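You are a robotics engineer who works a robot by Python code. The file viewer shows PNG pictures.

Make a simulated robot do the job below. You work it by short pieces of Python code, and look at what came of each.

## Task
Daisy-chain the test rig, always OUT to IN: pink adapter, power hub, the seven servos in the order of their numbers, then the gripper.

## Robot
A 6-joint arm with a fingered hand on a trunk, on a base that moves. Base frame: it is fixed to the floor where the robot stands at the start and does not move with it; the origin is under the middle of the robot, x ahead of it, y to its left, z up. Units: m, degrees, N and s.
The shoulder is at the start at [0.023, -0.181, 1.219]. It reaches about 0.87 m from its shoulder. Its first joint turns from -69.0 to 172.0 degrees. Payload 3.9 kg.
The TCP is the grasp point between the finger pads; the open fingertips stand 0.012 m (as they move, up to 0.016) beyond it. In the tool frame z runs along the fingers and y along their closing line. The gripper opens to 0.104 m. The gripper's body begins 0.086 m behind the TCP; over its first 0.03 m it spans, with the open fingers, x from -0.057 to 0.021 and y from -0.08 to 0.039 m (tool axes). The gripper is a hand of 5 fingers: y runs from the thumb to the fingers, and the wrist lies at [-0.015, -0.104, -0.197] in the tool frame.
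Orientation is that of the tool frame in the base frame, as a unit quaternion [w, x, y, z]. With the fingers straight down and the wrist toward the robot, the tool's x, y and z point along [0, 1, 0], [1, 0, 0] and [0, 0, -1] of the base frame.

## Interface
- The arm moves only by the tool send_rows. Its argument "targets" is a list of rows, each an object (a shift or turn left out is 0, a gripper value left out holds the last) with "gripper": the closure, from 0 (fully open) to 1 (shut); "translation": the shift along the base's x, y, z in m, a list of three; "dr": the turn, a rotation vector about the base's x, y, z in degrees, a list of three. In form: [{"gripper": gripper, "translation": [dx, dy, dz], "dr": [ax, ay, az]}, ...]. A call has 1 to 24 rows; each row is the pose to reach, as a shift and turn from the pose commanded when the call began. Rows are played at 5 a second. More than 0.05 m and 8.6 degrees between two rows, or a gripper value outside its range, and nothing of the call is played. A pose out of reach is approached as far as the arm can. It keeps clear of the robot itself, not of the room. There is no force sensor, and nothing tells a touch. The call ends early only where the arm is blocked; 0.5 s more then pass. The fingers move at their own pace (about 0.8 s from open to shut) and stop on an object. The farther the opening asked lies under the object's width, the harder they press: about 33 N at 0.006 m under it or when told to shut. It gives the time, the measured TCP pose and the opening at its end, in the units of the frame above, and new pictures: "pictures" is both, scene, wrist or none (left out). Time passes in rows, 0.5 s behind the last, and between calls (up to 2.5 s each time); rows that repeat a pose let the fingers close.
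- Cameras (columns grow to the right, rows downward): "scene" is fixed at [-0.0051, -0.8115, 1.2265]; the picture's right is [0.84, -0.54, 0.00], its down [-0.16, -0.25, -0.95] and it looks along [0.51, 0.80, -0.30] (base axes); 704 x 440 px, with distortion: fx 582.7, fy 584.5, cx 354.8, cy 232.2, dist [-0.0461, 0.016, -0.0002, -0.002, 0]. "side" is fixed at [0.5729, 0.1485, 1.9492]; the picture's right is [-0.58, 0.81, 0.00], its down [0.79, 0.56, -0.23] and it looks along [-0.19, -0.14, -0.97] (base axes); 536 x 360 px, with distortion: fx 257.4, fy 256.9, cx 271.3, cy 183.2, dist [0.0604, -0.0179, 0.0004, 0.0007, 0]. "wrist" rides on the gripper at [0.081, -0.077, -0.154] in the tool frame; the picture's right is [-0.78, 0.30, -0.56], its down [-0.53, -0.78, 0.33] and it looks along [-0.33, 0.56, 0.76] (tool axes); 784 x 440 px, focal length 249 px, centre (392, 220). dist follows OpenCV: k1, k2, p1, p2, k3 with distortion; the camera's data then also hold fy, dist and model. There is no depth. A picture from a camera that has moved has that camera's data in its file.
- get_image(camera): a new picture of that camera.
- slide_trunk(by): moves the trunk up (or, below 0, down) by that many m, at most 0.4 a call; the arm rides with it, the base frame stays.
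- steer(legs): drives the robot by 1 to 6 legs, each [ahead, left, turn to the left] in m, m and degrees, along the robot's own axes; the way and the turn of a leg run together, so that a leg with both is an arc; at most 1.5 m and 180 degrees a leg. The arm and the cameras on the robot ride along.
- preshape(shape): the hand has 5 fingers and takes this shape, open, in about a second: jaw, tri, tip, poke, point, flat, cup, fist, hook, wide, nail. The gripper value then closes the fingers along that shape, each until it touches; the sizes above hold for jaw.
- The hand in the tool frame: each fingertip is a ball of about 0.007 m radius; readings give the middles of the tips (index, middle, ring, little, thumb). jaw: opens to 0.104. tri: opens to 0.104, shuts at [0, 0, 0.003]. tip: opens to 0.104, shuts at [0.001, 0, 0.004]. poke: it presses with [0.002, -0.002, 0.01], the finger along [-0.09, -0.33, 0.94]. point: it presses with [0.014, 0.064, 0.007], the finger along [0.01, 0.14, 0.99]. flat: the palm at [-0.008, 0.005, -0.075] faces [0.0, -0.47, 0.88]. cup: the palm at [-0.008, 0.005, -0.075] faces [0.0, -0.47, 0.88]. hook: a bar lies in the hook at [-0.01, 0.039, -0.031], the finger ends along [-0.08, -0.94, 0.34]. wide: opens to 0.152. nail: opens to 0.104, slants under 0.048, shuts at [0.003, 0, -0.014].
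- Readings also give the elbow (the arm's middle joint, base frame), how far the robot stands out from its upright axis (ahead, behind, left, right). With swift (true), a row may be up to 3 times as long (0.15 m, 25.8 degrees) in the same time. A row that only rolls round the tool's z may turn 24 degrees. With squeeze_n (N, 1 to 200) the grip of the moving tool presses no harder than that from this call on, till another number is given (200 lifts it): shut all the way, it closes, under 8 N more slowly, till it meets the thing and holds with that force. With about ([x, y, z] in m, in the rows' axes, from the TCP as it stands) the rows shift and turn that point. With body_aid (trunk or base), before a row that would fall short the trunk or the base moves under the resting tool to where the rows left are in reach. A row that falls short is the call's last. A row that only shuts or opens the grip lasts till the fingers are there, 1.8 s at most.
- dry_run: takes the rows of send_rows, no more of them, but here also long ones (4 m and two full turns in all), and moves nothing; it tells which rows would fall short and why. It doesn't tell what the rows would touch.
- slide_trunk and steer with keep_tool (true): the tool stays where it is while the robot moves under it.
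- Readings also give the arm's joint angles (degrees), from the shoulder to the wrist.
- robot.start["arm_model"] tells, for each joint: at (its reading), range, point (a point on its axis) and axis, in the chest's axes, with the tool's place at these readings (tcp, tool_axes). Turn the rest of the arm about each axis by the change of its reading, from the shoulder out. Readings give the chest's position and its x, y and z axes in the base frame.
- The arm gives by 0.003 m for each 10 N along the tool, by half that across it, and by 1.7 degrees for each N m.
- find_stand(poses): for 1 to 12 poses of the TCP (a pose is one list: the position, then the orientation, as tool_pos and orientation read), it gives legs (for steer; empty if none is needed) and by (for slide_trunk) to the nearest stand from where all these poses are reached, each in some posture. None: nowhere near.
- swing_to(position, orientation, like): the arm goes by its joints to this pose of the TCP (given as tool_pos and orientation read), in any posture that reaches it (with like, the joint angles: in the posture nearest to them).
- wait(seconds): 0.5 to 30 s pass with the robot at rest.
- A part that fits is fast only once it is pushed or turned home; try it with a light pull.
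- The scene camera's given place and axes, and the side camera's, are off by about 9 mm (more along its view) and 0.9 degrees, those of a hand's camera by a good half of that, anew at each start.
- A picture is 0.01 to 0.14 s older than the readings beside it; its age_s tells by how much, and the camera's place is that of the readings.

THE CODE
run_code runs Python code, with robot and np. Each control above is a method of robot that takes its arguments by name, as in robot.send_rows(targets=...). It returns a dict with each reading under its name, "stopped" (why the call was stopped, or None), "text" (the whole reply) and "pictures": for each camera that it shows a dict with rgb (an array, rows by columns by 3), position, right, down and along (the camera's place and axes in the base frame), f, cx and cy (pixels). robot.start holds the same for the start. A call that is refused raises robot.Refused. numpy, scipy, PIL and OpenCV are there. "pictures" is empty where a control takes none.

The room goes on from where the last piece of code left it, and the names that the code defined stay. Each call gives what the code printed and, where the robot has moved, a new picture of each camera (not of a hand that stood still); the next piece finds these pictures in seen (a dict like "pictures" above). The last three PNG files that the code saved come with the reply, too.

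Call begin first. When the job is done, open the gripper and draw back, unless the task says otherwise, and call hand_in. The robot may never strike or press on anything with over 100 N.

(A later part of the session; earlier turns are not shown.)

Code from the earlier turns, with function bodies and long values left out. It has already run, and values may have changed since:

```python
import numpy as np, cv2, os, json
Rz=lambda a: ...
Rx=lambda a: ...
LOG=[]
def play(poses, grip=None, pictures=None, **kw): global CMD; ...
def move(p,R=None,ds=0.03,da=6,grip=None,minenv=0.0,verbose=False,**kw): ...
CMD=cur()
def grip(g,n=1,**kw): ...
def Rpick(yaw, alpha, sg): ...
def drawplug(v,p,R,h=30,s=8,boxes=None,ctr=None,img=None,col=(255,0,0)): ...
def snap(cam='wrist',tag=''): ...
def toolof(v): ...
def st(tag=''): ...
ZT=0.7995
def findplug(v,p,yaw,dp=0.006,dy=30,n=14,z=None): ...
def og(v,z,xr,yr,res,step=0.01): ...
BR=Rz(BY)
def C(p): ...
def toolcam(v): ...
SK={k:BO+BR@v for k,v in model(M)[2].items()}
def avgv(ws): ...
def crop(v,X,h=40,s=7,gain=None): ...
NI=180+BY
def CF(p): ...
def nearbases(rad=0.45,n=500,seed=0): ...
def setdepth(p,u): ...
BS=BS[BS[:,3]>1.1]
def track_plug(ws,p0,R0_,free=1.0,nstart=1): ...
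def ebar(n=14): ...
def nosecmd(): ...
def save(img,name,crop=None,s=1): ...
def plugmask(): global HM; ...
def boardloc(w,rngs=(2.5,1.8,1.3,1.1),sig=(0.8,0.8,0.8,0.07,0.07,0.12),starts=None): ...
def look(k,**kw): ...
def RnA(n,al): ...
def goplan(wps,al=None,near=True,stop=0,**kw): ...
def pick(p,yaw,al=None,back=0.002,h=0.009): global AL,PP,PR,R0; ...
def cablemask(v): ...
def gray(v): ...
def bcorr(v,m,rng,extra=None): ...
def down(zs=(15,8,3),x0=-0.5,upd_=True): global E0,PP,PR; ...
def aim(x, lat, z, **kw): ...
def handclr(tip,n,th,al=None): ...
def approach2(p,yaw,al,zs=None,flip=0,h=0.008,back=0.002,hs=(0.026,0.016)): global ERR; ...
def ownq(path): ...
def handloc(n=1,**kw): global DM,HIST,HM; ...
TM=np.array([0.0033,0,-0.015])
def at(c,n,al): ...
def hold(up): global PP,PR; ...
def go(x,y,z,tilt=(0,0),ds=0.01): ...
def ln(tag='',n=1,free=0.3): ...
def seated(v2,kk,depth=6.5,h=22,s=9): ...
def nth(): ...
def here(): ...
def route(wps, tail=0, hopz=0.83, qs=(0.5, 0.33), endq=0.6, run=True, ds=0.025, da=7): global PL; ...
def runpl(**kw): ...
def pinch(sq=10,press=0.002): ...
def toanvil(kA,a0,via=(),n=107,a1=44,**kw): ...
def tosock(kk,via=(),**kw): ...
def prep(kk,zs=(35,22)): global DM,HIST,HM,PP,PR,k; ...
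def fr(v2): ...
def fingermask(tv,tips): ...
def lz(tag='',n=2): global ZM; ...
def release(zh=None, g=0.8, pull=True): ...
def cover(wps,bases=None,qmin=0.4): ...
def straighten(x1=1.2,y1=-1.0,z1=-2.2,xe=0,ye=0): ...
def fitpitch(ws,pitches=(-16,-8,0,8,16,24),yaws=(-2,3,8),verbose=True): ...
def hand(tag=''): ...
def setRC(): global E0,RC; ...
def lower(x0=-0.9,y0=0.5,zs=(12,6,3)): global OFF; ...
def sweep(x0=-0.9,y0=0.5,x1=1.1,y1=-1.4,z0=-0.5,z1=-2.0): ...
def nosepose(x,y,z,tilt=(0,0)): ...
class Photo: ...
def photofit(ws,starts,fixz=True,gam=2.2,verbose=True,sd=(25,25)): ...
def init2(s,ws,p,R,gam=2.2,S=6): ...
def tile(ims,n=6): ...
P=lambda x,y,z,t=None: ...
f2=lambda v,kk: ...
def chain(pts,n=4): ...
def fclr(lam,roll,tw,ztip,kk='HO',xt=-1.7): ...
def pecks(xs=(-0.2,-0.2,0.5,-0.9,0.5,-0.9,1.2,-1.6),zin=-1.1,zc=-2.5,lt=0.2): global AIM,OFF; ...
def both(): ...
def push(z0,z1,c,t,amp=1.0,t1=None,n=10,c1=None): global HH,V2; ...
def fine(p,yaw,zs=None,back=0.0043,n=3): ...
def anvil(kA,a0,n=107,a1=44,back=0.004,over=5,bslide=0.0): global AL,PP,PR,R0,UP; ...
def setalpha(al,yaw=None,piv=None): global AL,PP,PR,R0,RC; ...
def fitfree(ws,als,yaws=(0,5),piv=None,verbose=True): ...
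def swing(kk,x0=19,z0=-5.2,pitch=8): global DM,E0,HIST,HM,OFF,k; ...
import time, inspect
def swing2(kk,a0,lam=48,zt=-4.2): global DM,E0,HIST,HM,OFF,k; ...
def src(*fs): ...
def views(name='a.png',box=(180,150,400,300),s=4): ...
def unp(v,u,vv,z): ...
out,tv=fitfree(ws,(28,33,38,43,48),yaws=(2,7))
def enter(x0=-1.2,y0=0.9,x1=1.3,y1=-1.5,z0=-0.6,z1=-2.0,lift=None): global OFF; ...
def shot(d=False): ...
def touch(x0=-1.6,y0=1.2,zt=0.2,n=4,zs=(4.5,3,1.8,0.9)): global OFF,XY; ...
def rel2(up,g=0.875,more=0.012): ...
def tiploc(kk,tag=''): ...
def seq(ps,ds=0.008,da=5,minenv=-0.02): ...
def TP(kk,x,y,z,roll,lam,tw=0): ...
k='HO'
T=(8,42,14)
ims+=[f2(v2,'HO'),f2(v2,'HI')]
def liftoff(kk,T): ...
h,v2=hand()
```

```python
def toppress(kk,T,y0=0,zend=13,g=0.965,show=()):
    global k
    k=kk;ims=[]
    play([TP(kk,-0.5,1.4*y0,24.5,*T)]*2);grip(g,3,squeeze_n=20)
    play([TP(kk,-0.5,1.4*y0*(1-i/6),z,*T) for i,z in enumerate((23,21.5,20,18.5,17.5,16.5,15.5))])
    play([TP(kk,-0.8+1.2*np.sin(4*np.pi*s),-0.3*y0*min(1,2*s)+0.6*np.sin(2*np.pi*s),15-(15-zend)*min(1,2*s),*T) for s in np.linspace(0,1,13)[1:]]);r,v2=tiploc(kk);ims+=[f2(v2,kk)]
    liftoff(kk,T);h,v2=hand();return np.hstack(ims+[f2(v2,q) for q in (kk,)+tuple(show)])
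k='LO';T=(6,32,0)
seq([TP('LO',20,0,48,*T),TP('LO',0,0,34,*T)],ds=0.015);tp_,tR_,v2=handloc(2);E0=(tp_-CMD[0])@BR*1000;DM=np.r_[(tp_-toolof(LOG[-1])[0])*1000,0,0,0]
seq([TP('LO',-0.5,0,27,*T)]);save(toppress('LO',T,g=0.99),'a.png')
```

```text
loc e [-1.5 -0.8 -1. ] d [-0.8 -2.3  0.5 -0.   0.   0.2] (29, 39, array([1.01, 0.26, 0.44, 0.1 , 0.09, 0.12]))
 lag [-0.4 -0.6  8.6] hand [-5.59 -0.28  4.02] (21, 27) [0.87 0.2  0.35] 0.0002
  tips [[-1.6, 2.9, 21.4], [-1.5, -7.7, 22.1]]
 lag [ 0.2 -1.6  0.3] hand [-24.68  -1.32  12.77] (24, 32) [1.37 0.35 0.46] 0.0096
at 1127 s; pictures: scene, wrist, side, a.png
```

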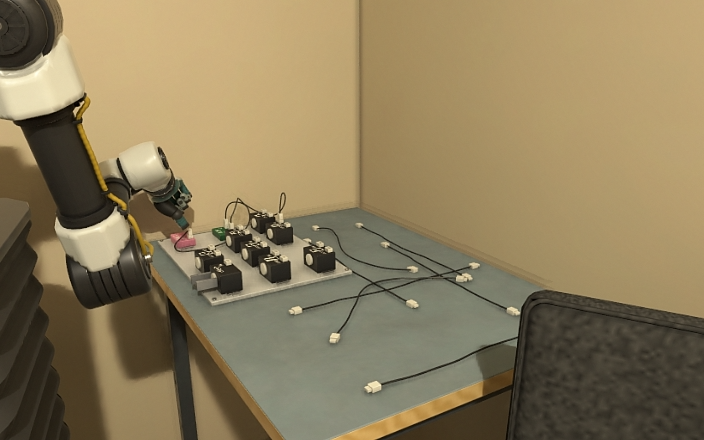

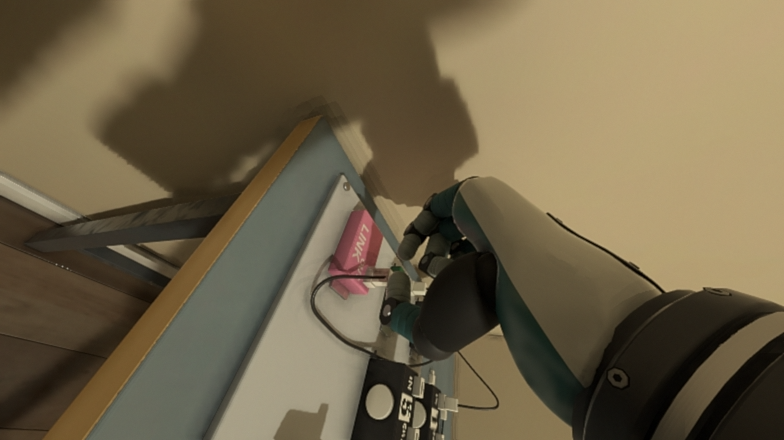

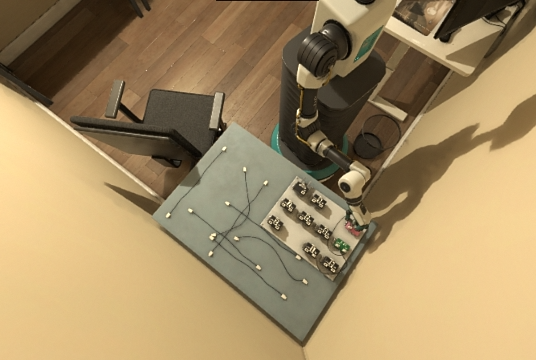

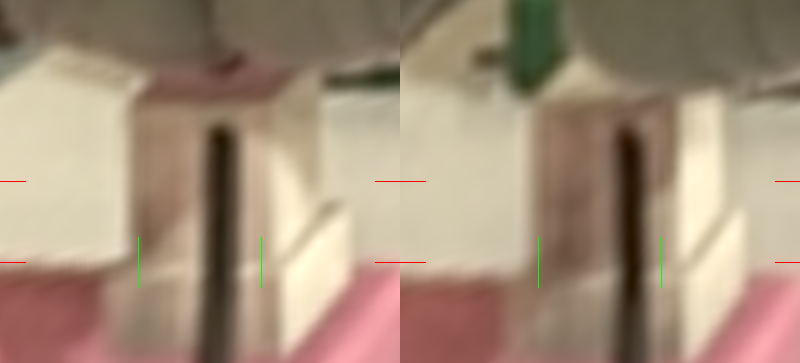

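```python
t0=time.time();ns=[-105,-90,-75,-60,-45,-20,10,45,90,135,180,210,240,270]
G=[(x,y) for x in (0.45,0.58,0.66,0.74) for y in (-0.15,-0.03,0.10,0.22,0.34) if not(x<0.56 and y>0.05)]
for th in (0,-25):
    c=cover([[x,y,0.807,n,th] for x,y in G for n in ns]).reshape(len(G),-1);print('theta',th,ns)
    for g_,r_ in zip(G,c): print(g_,' '.join('%3d'%min(999,v) for v in r_))
print(time.time()-t0,len(BS))
```

```text
theta 0 [-105, -90, -75, -60, -45, -20, 10, 45, 90, 135, 180, 210, 240, 270]
(0.45, -0.15)  58  50  48  52  58  81 116 141 120 152 160 107  77  50
(0.45, -0.03)  71  55  56  51  54  56  92 137 131 152 142 111  82  55
(0.58, -0.15)  14  13  18  32  33  53  93 119 130 115  62  24  15  13
(0.58, -0.03)  23  25  24  30  26  45  77  95 118 111  70  41  27  25
(0.58, 0.1)  24  20  23  20  27  32  59  95  96  94  69  41  29  20
(0.58, 0.22)  21  17  15  17  13  20  37  76  88  80  59  41  26  17
(0.58, 0.34)   5   0   0   0   0   0   0  21  66  69  47  28  13   0
(0.66, -0.15)   0   0   0   0   3  28  59  88  90  63   6   0   0   0
(0.66, -0.03)   0   0   0   0   4  24  52  82  86  61  22   0   0   0
(0.66, 0.1)   0   0   0   0   0  14  42  63  72  60  33   0   0   0
(0.66, 0.22)   0   0   0   0   0   4  27  45  64  50  30   0   0   0
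(0.66, 0.34)   0   0   0   0   0   0   0  18  44  40  23   0   0   0
(0.74, -0.15)   0   0   0   0   0   0  14  41  39   8   0   0   0   0
(0.74, -0.03)   0   0   0   0   0   0  15  42  50  22   0   0   0   0
(0.74, 0.1)   0   0   0   0   0   0  13  38  44  26   0   0   0   0
(0.74, 0.22)   0   0   0   0   0   0   1  27  37  26   0   0   0   0
(0.74, 0.34)   0   0   0   0   0   0   0   3  25  19   0   0   0   0
theta -25 [-105, -90, -75, -60, -45, -20, 10, 45, 90, 135, 180, 210, 240, 270]
(0.45, -0.15)  41  50  59  55  62 101 157 122 138 160  89  57  36  50
(0.45, -0.03)  39  41  45  53  55  81 108 144 134 154  96  64  43  41
(0.58, -0.15)   4  13  28  35  45  91 132 134 121  70   5   2   1  13
(0.58, -0.03)  11  18  28  32  39  69  82 123 110  83  18   4   4  18
(0.58, 0.1)   6  12  19  21  26  37  79  69  96  82  28   7   6  12
(0.58, 0.22)   0   2   9   9  20  25  51  61  62  70  32   7   1   2
(0.58, 0.34)   0   0   0   0   0   0   0  42  49  51  18   1   0   0
(0.66, -0.15)   0   0   0   6  26  60 102  91  75  11   0   0   0   0
(0.66, -0.03)   0   0   0  11  21  42  67  99  82  28   0   0   0   0
(0.66, 0.1)   0   0   0   1  15  30  70  62  67  39   0   0   0   0
(0.66, 0.22)   0   0   0   0   2  13  30  36  53  38   0   0   0   0
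(0.66, 0.34)   0   0   0   0   0   0   0  27  34  30   0   0   0   0
(0.74, -0.15)   0   0   0   0   0  13  55  56  25   0   0   0   0   0
(0.74, -0.03)   0   0   0   0   0   8  51  61  41   0   0   0   0   0
(0.74, 0.1)   0   0   0   0   0   3  39  53  43   0   0   0   0   0
(0.74, 0.22)   0   0   0   0   0   1  23  44  39   0   0   0   0   0
(0.74, 0.34)   0   0   0   0   0   0   0  24  25   0   0   0   0   0
71.58119463920593 965
at 1127 s; pictures: none, as the robot has not moved
```

```python
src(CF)
grip(0.77,2)
route([[0.32,0.37,0.93,175,25],[0.42,0.28,0.99,140,10],[0.62,0.17,0.98,95,0],[0.66,0.17,0.90,90,0],[0.69,0.16,0.807,90,0]],tail=2,hopz=0.9)
w=snap();v=C(w);save(og(v,ZT+0.003,(0.40,0.80),(-0.10,0.48),0.0005,0.02),'a.png')
s2=robot.get_image(camera='side')['pictures']['side'];save(s2['rgb'],'b.png',crop=(140,110,390,350),s=4)
```

```text
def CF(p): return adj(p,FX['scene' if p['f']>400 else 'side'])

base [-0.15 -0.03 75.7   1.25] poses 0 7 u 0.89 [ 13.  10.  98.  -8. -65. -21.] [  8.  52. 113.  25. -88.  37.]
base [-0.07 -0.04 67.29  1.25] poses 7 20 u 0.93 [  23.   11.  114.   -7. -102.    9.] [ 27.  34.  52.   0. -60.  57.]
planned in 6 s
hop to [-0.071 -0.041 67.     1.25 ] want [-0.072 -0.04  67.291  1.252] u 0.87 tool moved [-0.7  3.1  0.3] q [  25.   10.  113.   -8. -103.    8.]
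at 1139 s; pictures: scene, wrist, side, a.png, b.png
```

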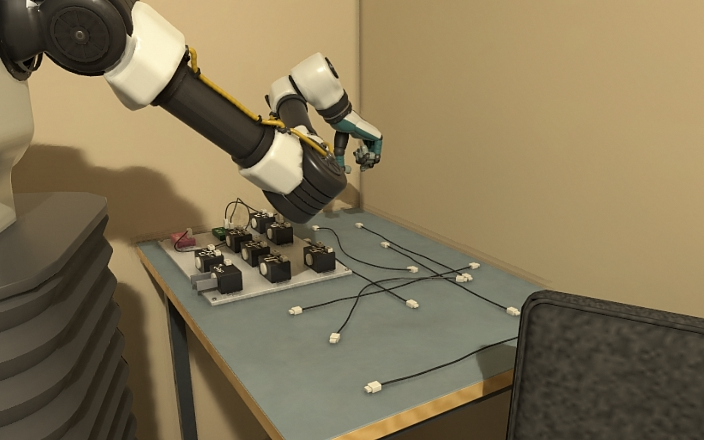

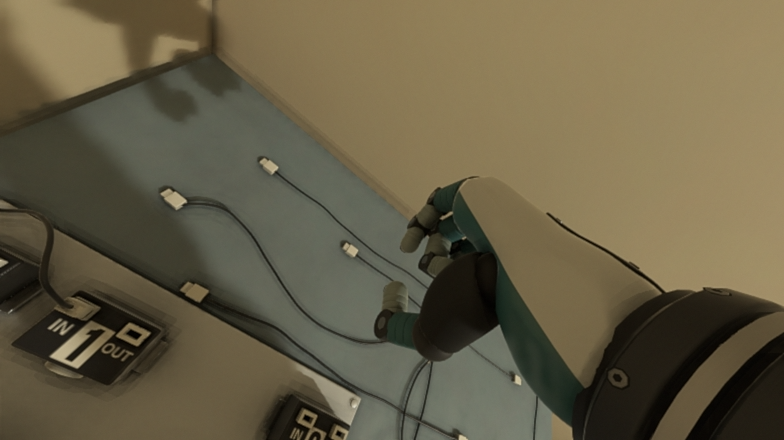

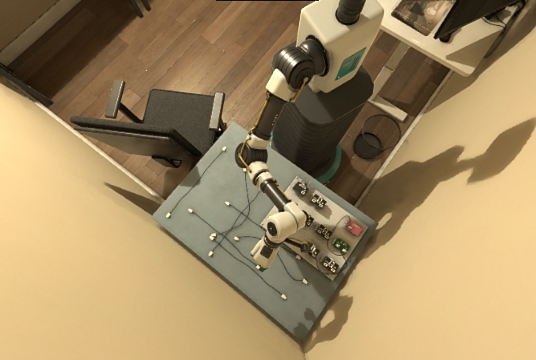

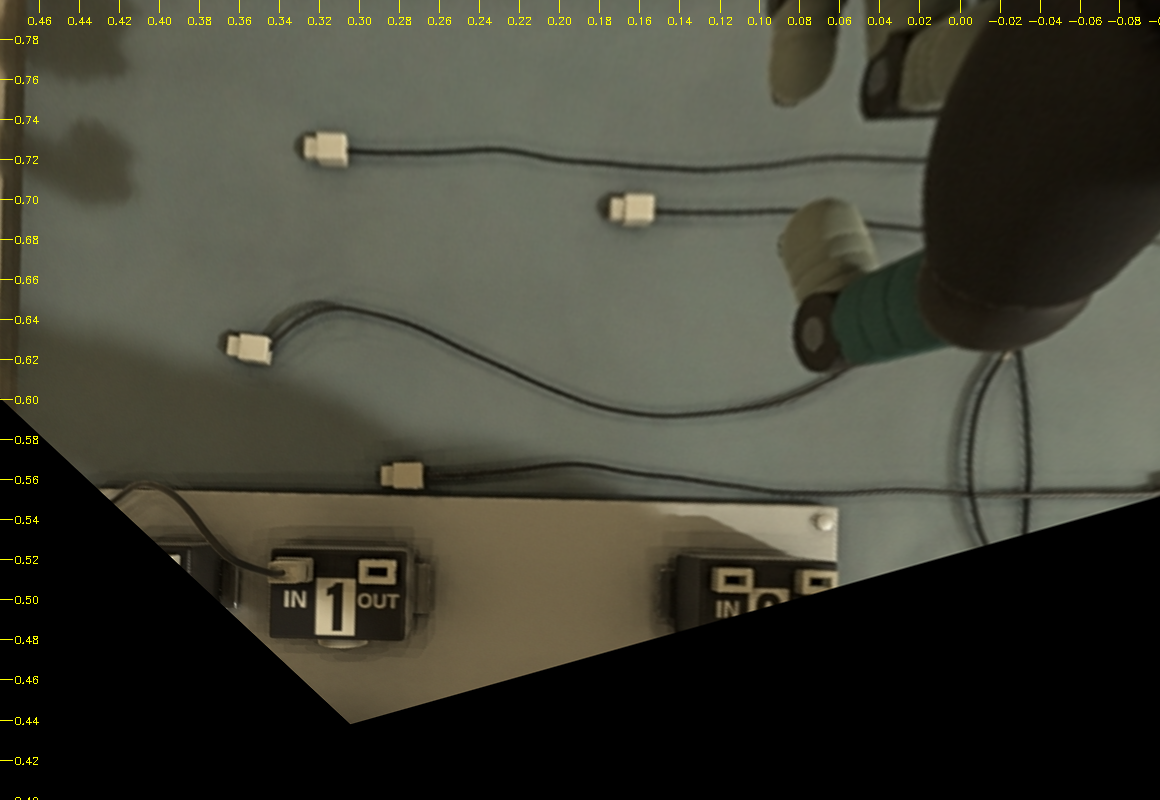

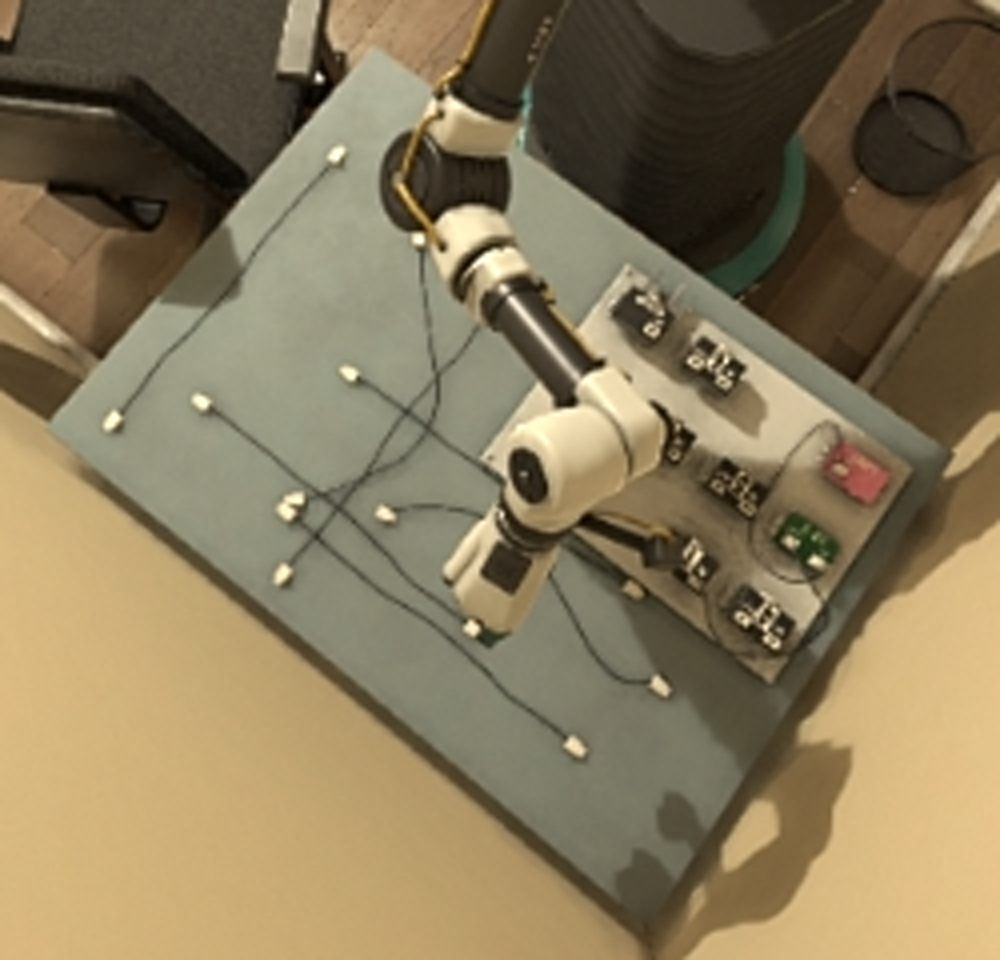

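```python
p=np.array([0.626,0.353,ZT+0.0038]);yaw=85
route([[0.626,0.33,0.92,88,-5],[p[0],p[1],0.838,yaw,-10],[p[0],p[1],0.807,yaw,-10],[p[0],p[1],0.807,yaw,-25],[p[0],p[1],0.84,yaw,-25]],tail=3,hopz=0.83)
w=snap();p,yaw,s_=findplug(C(w),p,yaw,0.004,15);print(p,yaw,s_)
save(np.hstack([drawplug(C(w),p,Rz(yaw),h=30,s=8),crop(C(w),p,30,8)[0]]),'a.png')
```

```text
base [-0.07 -0.04 67.    1.25] poses 0 1 u 1.3 [ 20.  46.  95.  14. -94.  59.] [ 26.  38.  88.   5. -92.  55.]
base [-0.1   0.03 44.59  1.17] poses 1 12 u 0.65 [ 53.  13.  78. -10. -95.  30.] [ 53.   2.  50. -14. -57.  60.]
planned in 4 s
hop to [-0.095  0.034 44.8    1.172] want [-0.098  0.033 44.593  1.17 ] u 0.94 tool moved [ 0.7 -3.8  0.1] q [ 53.  13.  79. -10. -96.  30.]
[0.6257 0.3505 0.8033] 82.02210180938135 51.17201429599532
at 1149 s; pictures: scene, wrist, side, a.png
```

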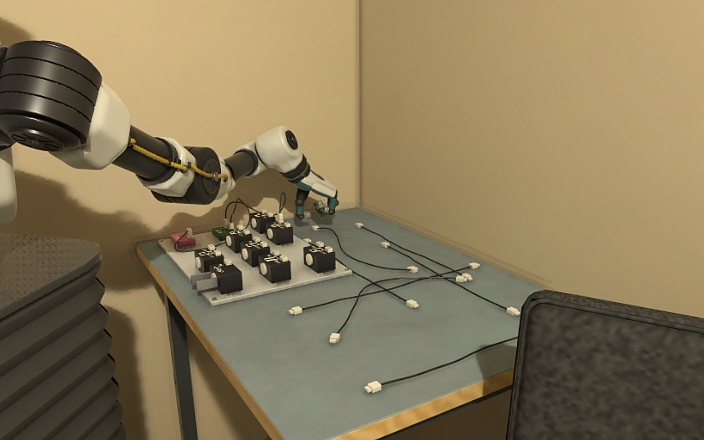

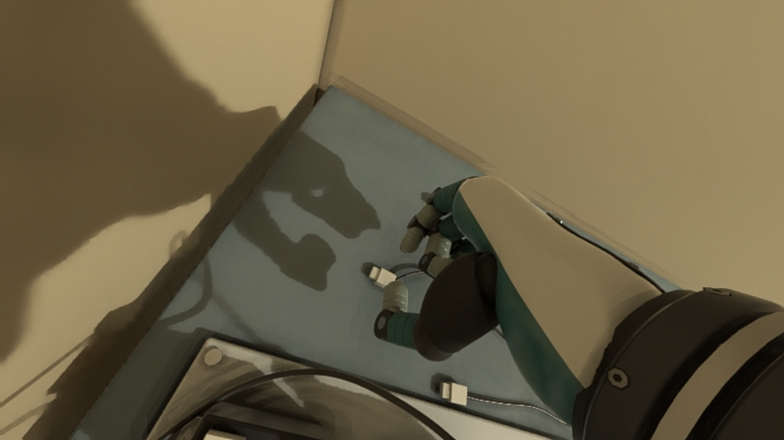

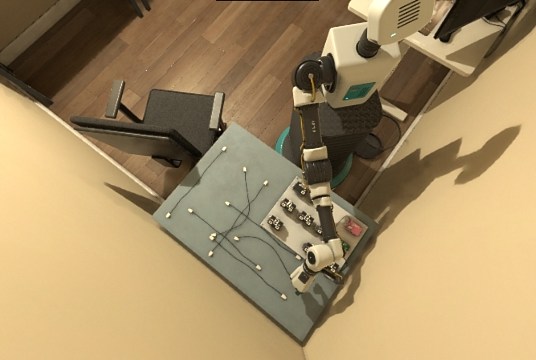

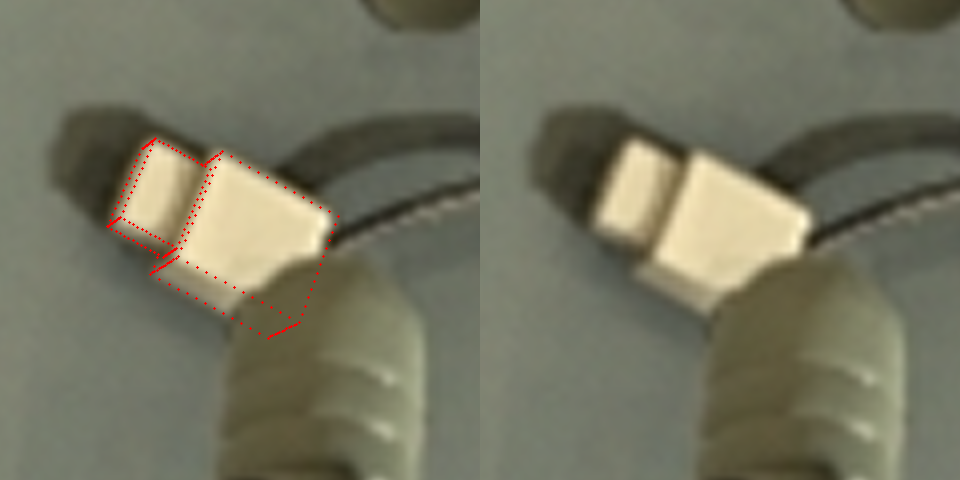

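```python
def pick(p,yaw,al,back,zs=None):
    p,yaw=approach2(p,yaw,al,zs,back=back,h=0.008)
    a=fine(p,yaw,zs,back=back,n=2)
    pinch(10,0.002);st('up')
    tv=toolcam(avgv([snap(),snap()]));return p,yaw,np.hstack([a,crop(tv,TM,26,7)[0]])
p,yaw,im=pick(p,yaw,10,0.0025);save(im,'a.png')
```

```text
plug [0.6267 0.3495 0.8033] 81.8 spread [0.68 0.52 0.  ] scores [61, 53] bias [ 1.1 -0.4  0.1]
down dp [-0.5 -0.1 -0.1] w 0.0234 [0.0026, 0.0192, -0.0128] [0.0026, -0.0201, -0.015]
tip mid rel plug [-2.5 -1.5  5. ] 83.0 65
tip mid rel plug [-2.1  0.3  5. ] 82.6 63
shut dp [-0.6 -1.   0. ] w 0.0096 [0.0034, 0.0112, -0.0139] [0.0033, -0.0113, -0.0162]
up dp [-1.   0.6  0.6] w 0.0072 [0.0042, 0.0099, -0.0133] [0.0025, -0.0115, -0.0159]
at 1156 s; pictures: scene, wrist, side, a.png
```

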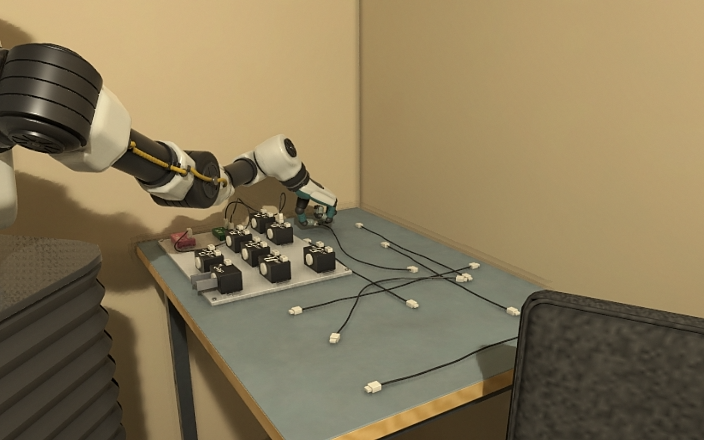

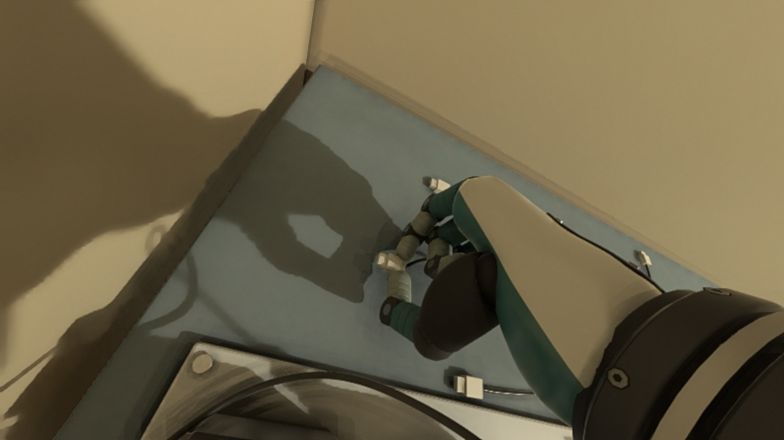

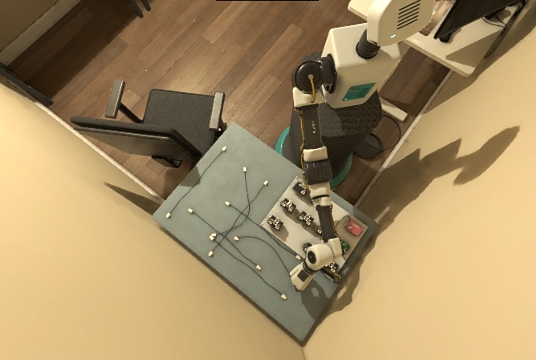

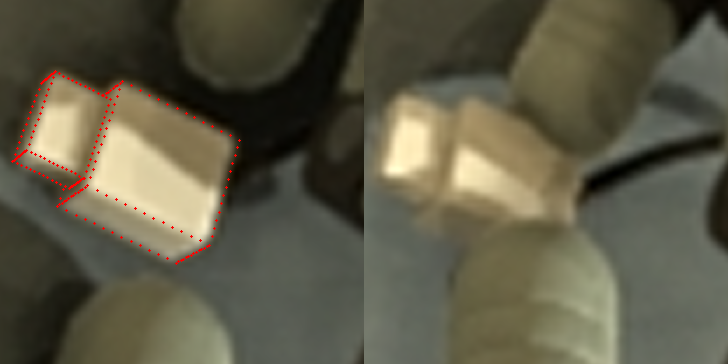

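```python
ims=[]
for i in range(2):
    move(CMD[0]+[0,0,0.008],ds=0.004,minenv=-0.02);st();tv=toolcam(avgv([snap(),snap()]));ims.append(crop(tv,TM,26,7)[0])
ws=LOG[-2:]
for ro in (-30,-15,0,15,30):
    R_=Rpick(0,10,1).T@Rz(4)@Rx(ro);R0=R_;p_,R2,s_,x,tv=track_plug(ws,TM+R_@[0.0025,0,-0.003],R_,3,1);print(ro,round(s_,1),np.round((TM-p_)@R2*1000,1),np.round(x[3:6],1))
    if ro in(-30,-15,0,15,30): ims.append(drawplug(tv,p_,R2,h=26,s=7,ctr=TM))
save(tile(ims,4),'a.png')
```

```text
dp [ 0.2 -2.1  0.2] w 0.0072 [0.0042, 0.0099, -0.0133] [0.0025, -0.0115, -0.0159]
 dp [-1.4  0.6  0.5] w 0.0072 [0.0042, 0.0099, -0.0133] [0.0025, -0.0115, -0.0159]
-30 24.8 [-2.9  2.   2.6] [-0.   8.  11.9]
-15 24.3 [-2.8  1.4  2.6] [-0.4  8.8  5.3]
0 26.6 [-3.   1.8  2.4] [ 0.8 12.5  5.3]
15 33.8 [-2.8  2.   2.6] [-1.1 10.2  2. ]
30 24.5 [-2.4  1.3  3.2] [-7.3  0.4  1.7]
at 1158 s; pictures: scene, wrist, side, a.png
```

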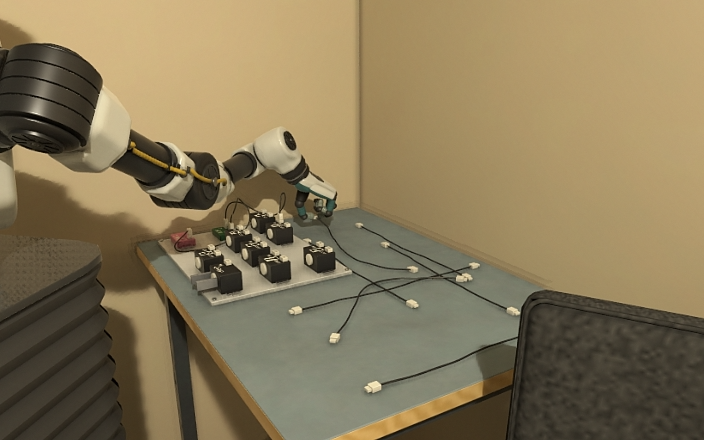

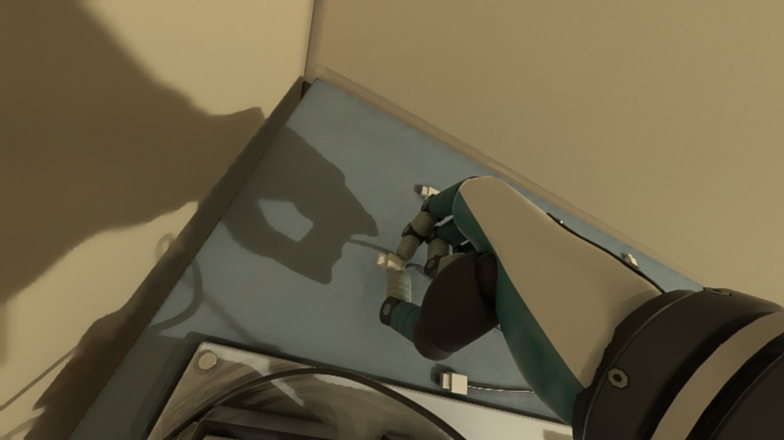

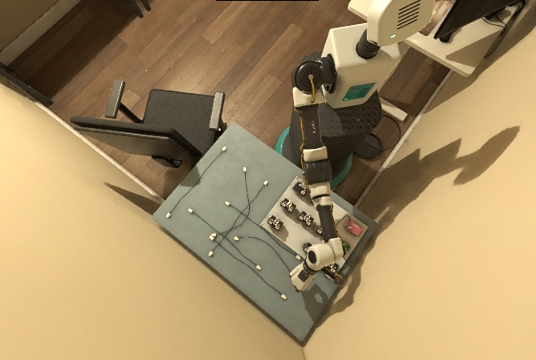

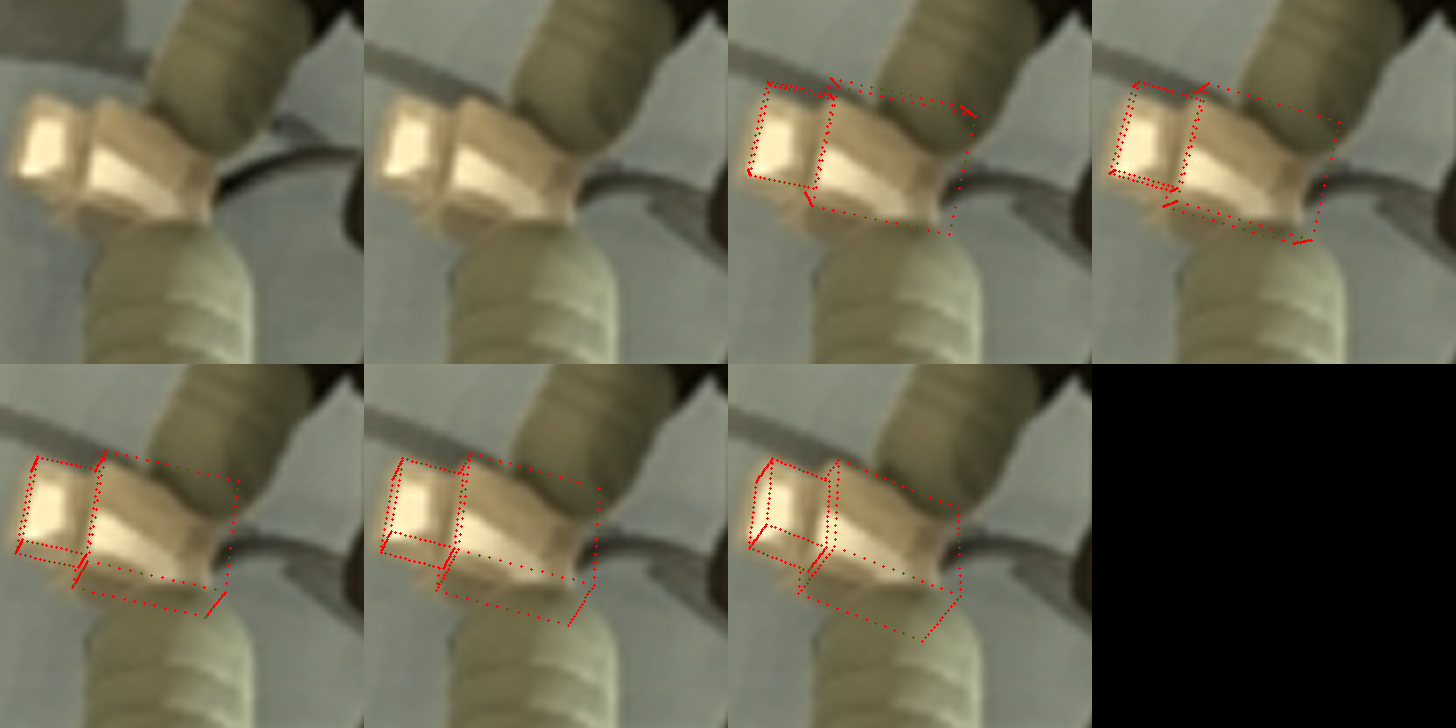

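```python
toanvil('1O',10,via=[[0.62,0.33,0.875,88,-10],[0.56,0.285,0.895,105,-10]]);st();views()
def alfit(als=(28,34,39,44,49),yaws=(2,7)):
    global out
    ws=[snap() for i in range(3)];out,tv=fitfree(ws,als,yaws=yaws)
    ims=[drawplug(tv,o[2],o[3],h=20,s=6,ctr=TM+[0.005,0,0.003]) for o in out];return np.hstack(ims+[crop(tv,TM+[0.005,0,0.003],20,6)[0]])
im=anvil('1O',10);save(im,'b.png')
```

```text
base [-0.1   0.03 44.8   1.17] poses 0 2 u 1.04 [ 62.  -0.  33. -27. -62.  63.] [ 58.   2.  51. -20. -71.  50.]
base [-0.1   0.02 56.73  1.25] poses 2 13 u 1.3 [ 47.  13.  45. -16. -62.  59.] [  9.  29.  94.  30. -46.  57.]
planned in 6 s
hop to [-0.096  0.015 56.1    1.249] want [-0.095  0.017 56.73   1.25 ] u 0.94 tool moved [ 0.5 -3.5 -2.6] q [ 48.  13.  46. -16. -62.  59.]
 dp [0.7 0.3 1.4] w 0.0072 [0.0042, 0.0099, -0.0133] [0.0025, -0.0115, -0.0159]
hover dp [0.2 1.3 0.1] w 0.0072 [0.0042, 0.0099, -0.0133] [0.0025, -0.0115, -0.0159]
loc e [0.3 1.8 0.5] d [-0.7  0.4  0.9  0.2 -0.   0.1] (64, 74, array([0.07, 0.1 , 0.16, 0.07, 0.1 , 0.04]))
loc e [0.1 1.2 0.2] d [-0.7 -1.  -0.8  0.  -0.   0.1] (62, 77, array([0.06, 0.12, 0.15, 0.06, 0.1 , 0.04]))
loc e [-0.   1.1  3.6] d [-1.4 -0.  -0.3  0.   0.   0.2] (52, 63, array([0.13, 0.19, 0.31, 0.09, 0.09, 0.08]))
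tip mid over rim [-0.  -1.3  6.8] lag 3.2
loc e [0.3 1.  3. ] d [-1.4  0.  -0.4  0.  -0.   0.2] (54, 65, array([0.13, 0.19, 0.31, 0.09, 0.09, 0.08]))
up 10.3
PP [ 5.18  1.65 -9.36] rpy [ 0.2 -0.3 -1. ] mid [-5.3  1.6  2.8] score 16 [10, 6, 12, 11, 16, 9]
lifted dp [-0.1  1.6  2.1] w 0.0073 [0.0035, 0.0091, -0.0131] [0.0023, -0.012, -0.0149]
at 1175 s; pictures: scene, wrist, side, a.png, b.png
```

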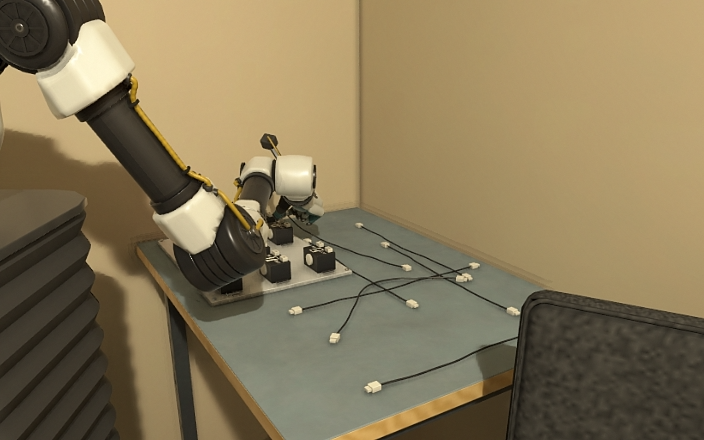

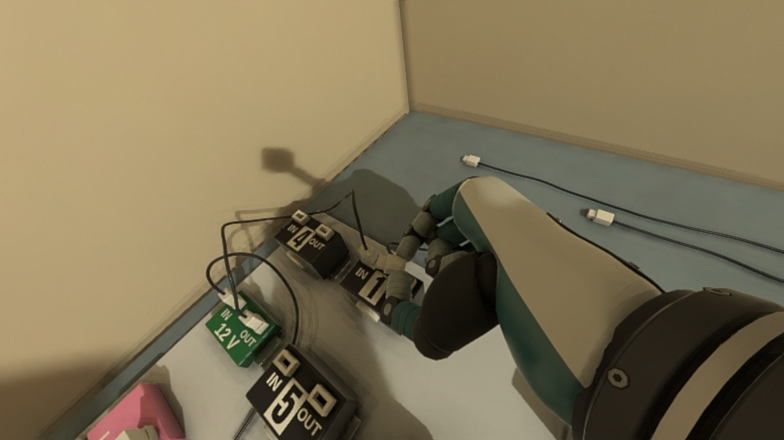

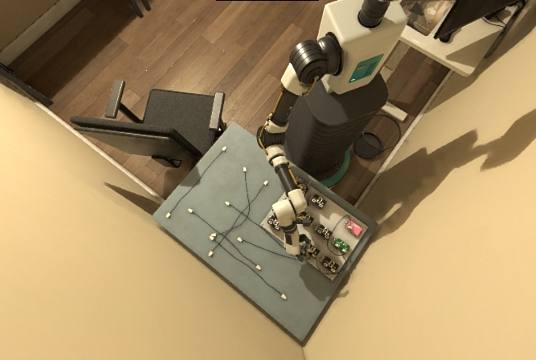

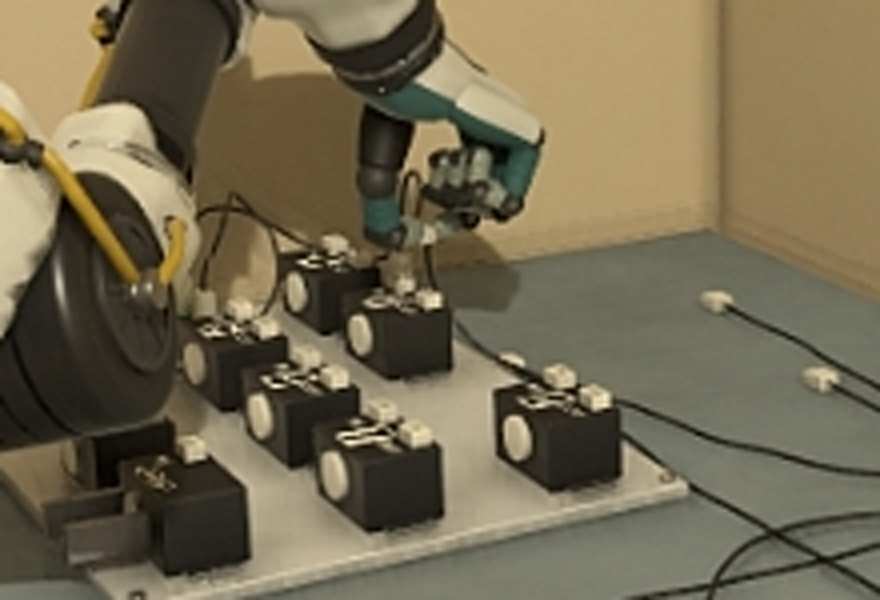

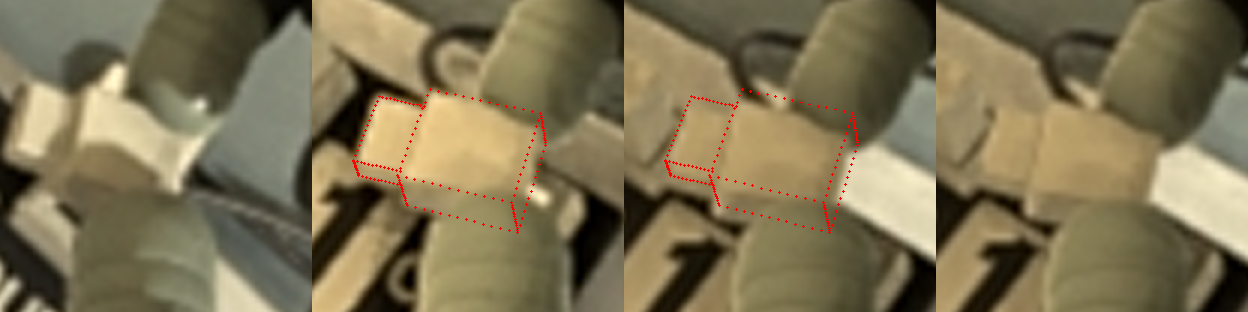

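```python
PIV=0.0045;setalpha(40,yaw=4)
tosock('1O',via=[[0.52,0.275,0.91,115,-30],[0.52,0.275,0.93,150,5]])
save(alfit(),'b.png');views()
```

```text
same stand, u 0.92
planned in 0 s
hover dp [-1.5 -0.1  2. ] w 0.0073 [0.0035, 0.0091, -0.0131] [0.0023, -0.012, -0.0149]
28 17.3 [  6.4  -1.3 -12.5] mid [-4.  -0.8  0.7] yaw 6.0
34 19.9 [  6.1  -0.7 -12.2] mid [-3.9 -0.4  0.7] yaw 5.4
39 20.6 [  5.8  -0.9 -12. ] mid [-3.8 -0.8  0.8] yaw 1.5
44 20.7 [  5.6  -0.5 -11.6] mid [-4.  -0.4  1. ] yaw 1.8
49 20.6 [  5.3  -0.5 -11.4] mid [-3.9 -0.4  1.3] yaw 0.8
at 1181 s; pictures: scene, wrist, side, b.png, a.png
```

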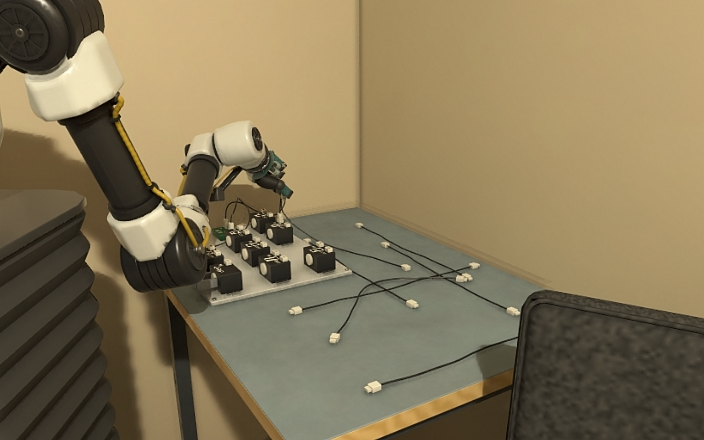

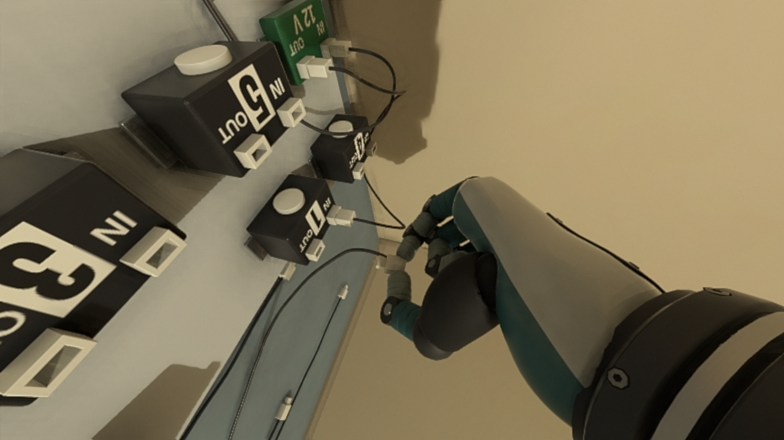

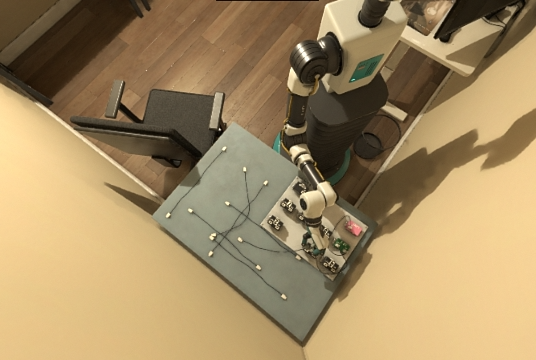

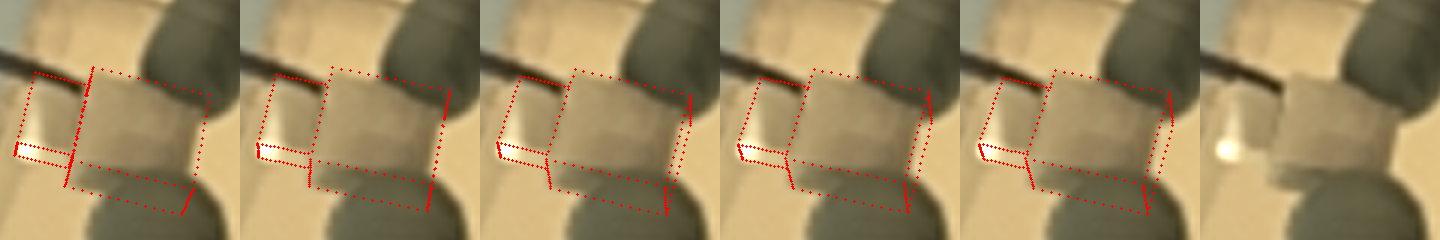

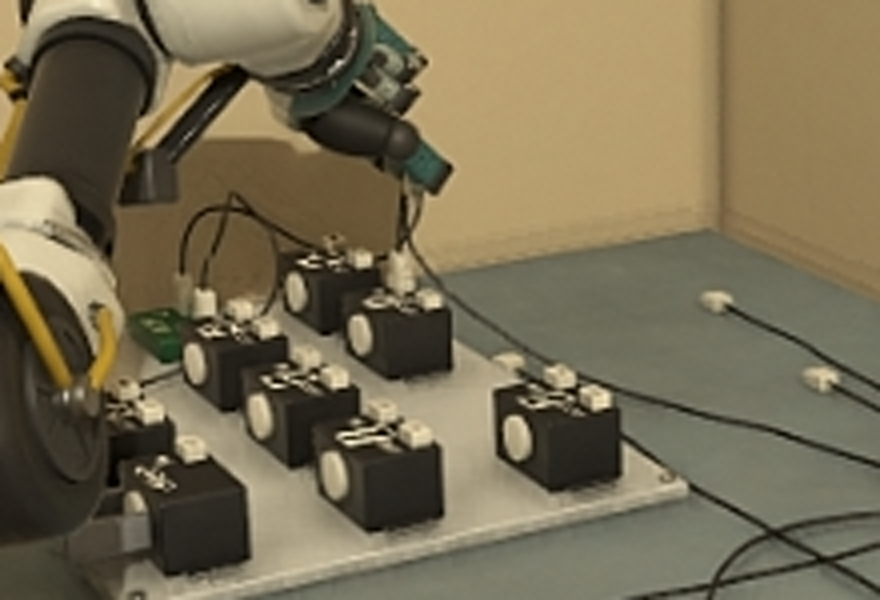

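```python
PIV=0.004;PP,PR=out[2][2],out[2][3];setalpha(41,yaw=2)
im=prep('1O');save(im,'a.png');TI=(7,20,0);OFF=np.zeros(3)
for z in (13,6.5):
    setRC();go(-1.6,1.2,z,TI);ln(str(z),2,free=0.6)
h,v2=hand();save(np.hstack([shot(True),cv2.resize(f2(v2,'1I'),(353,320))]),'b.png')
```

```text
rel [-6.   -0.15 49.68] lat 2.58 ang [-2.3  0.8 -0.5] | e [-0.89  0.15  0.76] d [ 0.8 -0.3  0.9] 73 0.11 | plug 23 [0.12 0.31 0.1 ] 0.5 w 0.0073
rel [ 0.88  0.06 35.25] lat -0.38 ang [-0.5  0.6 -0.1] | e [0.15 0.44 1.21] d [ 0.9 -0.2  0.7] 57 0.1 | plug 27 [0.22 0.18 0.19] 0.7 w 0.0073
rel [-0.11 -0.5  22.48] lat -0.45 ang [-1.  -0.9 -0. ] | e [-0.19 -0.14  1.66] d [ 0.5 -2.  -0.2] 59 0.1 | plug 28 [0.25 0.47 0.22] 1.8 w 0.0073
PP [  5.88  -0.62 -11.69] yaws [np.float64(2.5), np.float64(2.7), np.float64(3.8)]
13 aim [-1.6  1.2 13. ] at [-1.64  1.85 12.52] lat 2.85 lag [-0.   0.5 -0.6] plug [-0.  -0.3 -0. ] w 0.0073
6.5 aim [-1.6  1.2  6.5] at [-2.67  2.06  7.17] lat 3.68 lag [-1.1  0.9  0.6] plug [-0.  -0.2 -0. ] w 0.0073
 lag [-1.   1.   0.4] hand [-2.61  2.15  6.99] (58, 77) [0.08 0.1  0.16] 0.0073
at 1185 s; pictures: scene, wrist, side, a.png, b.png
```

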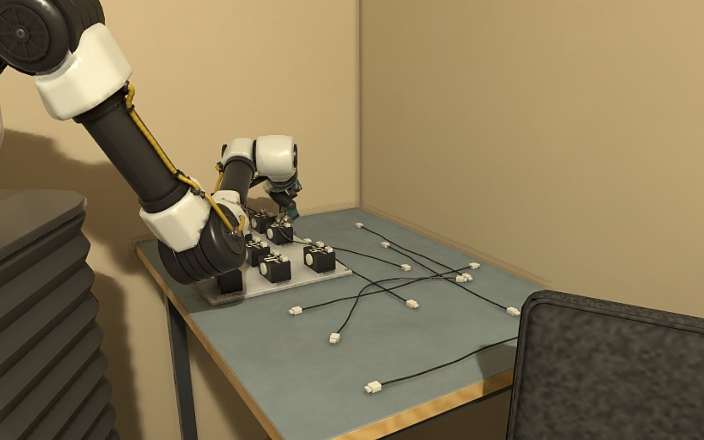

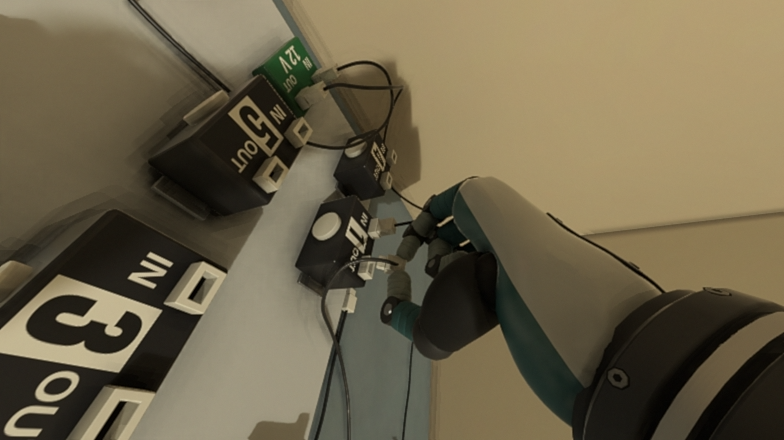

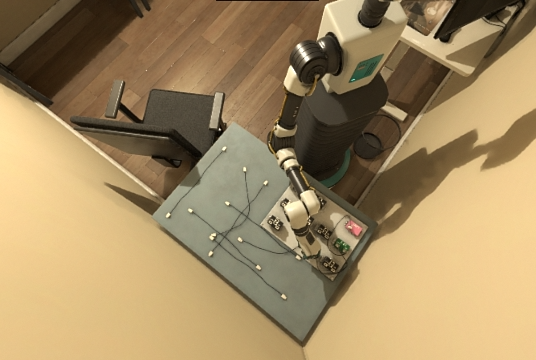

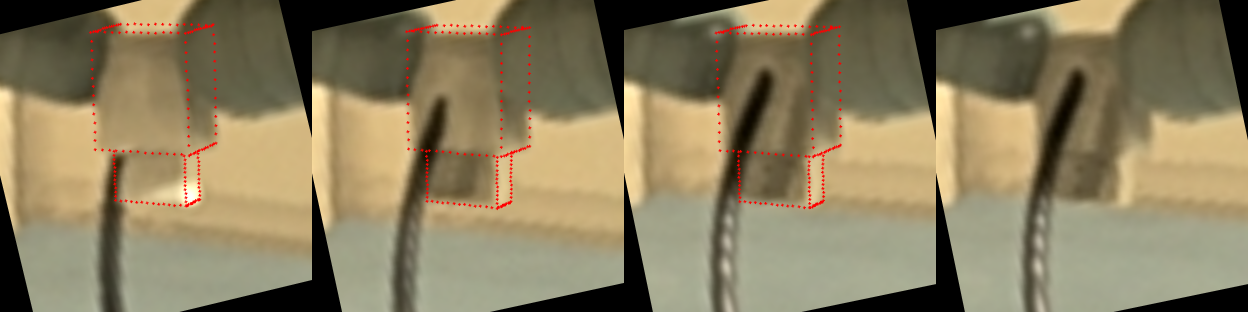

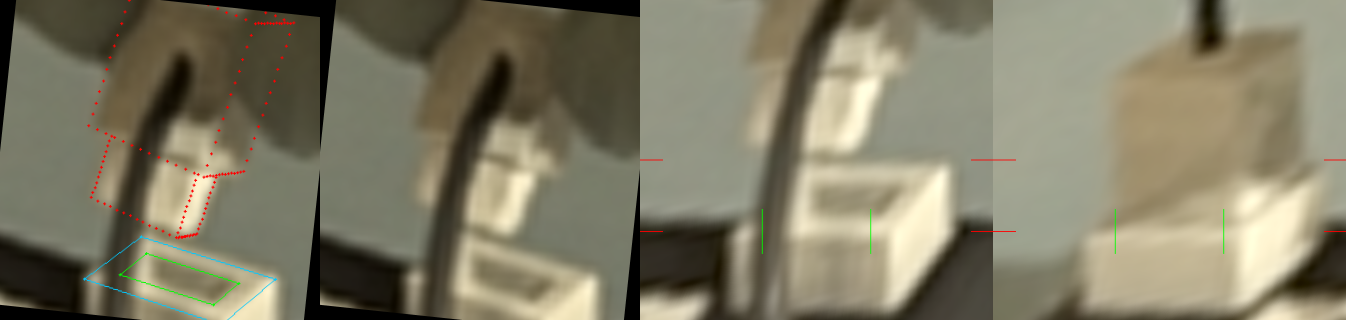

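```python
OFF=np.array([0.6,-0.6,-0.4]);XY=(-1.6,1.2)
def sweep2():
    global XY
    play([P(-1.6,1.2,-0.8)]);pts=np.array([(-1.6,1.2,-0.8),(-0.6,0.5,-1.3),(0.4,-0.3,-1.9),(1.2,-1.0,-2.6)])
    play([P(*[np.interp(s,range(4),pts[:,j]) for j in range(3)]) for s in np.linspace(0,3,9)[1:]]);XY=(1.2,-1.0);return lz('swept',2)
ok=touch();a=shot(True);print(ok,OFF)
if ok: sweep2();save(np.vstack([a,shot(True)]),'a.png')
```

```text
touch aim [-1.   0.6 -0.2] at [-1.87  1.15 -0.32] lat 2.30 lag [-0.6  0.7  0.2] plug [ 0.3 -0.1  0.3] w 0.0073
True [ 0.6 -0.6 -0.4]
swept aim [ 1.8 -1.6 -3. ] at [ 0.83 -0.4  -2.23] lat -0.94 lag [-1.   1.2  0.5] plug [-0.   0.9 -0. ] w 0.0072
at 1190 s; pictures: scene, wrist, side, a.png
```

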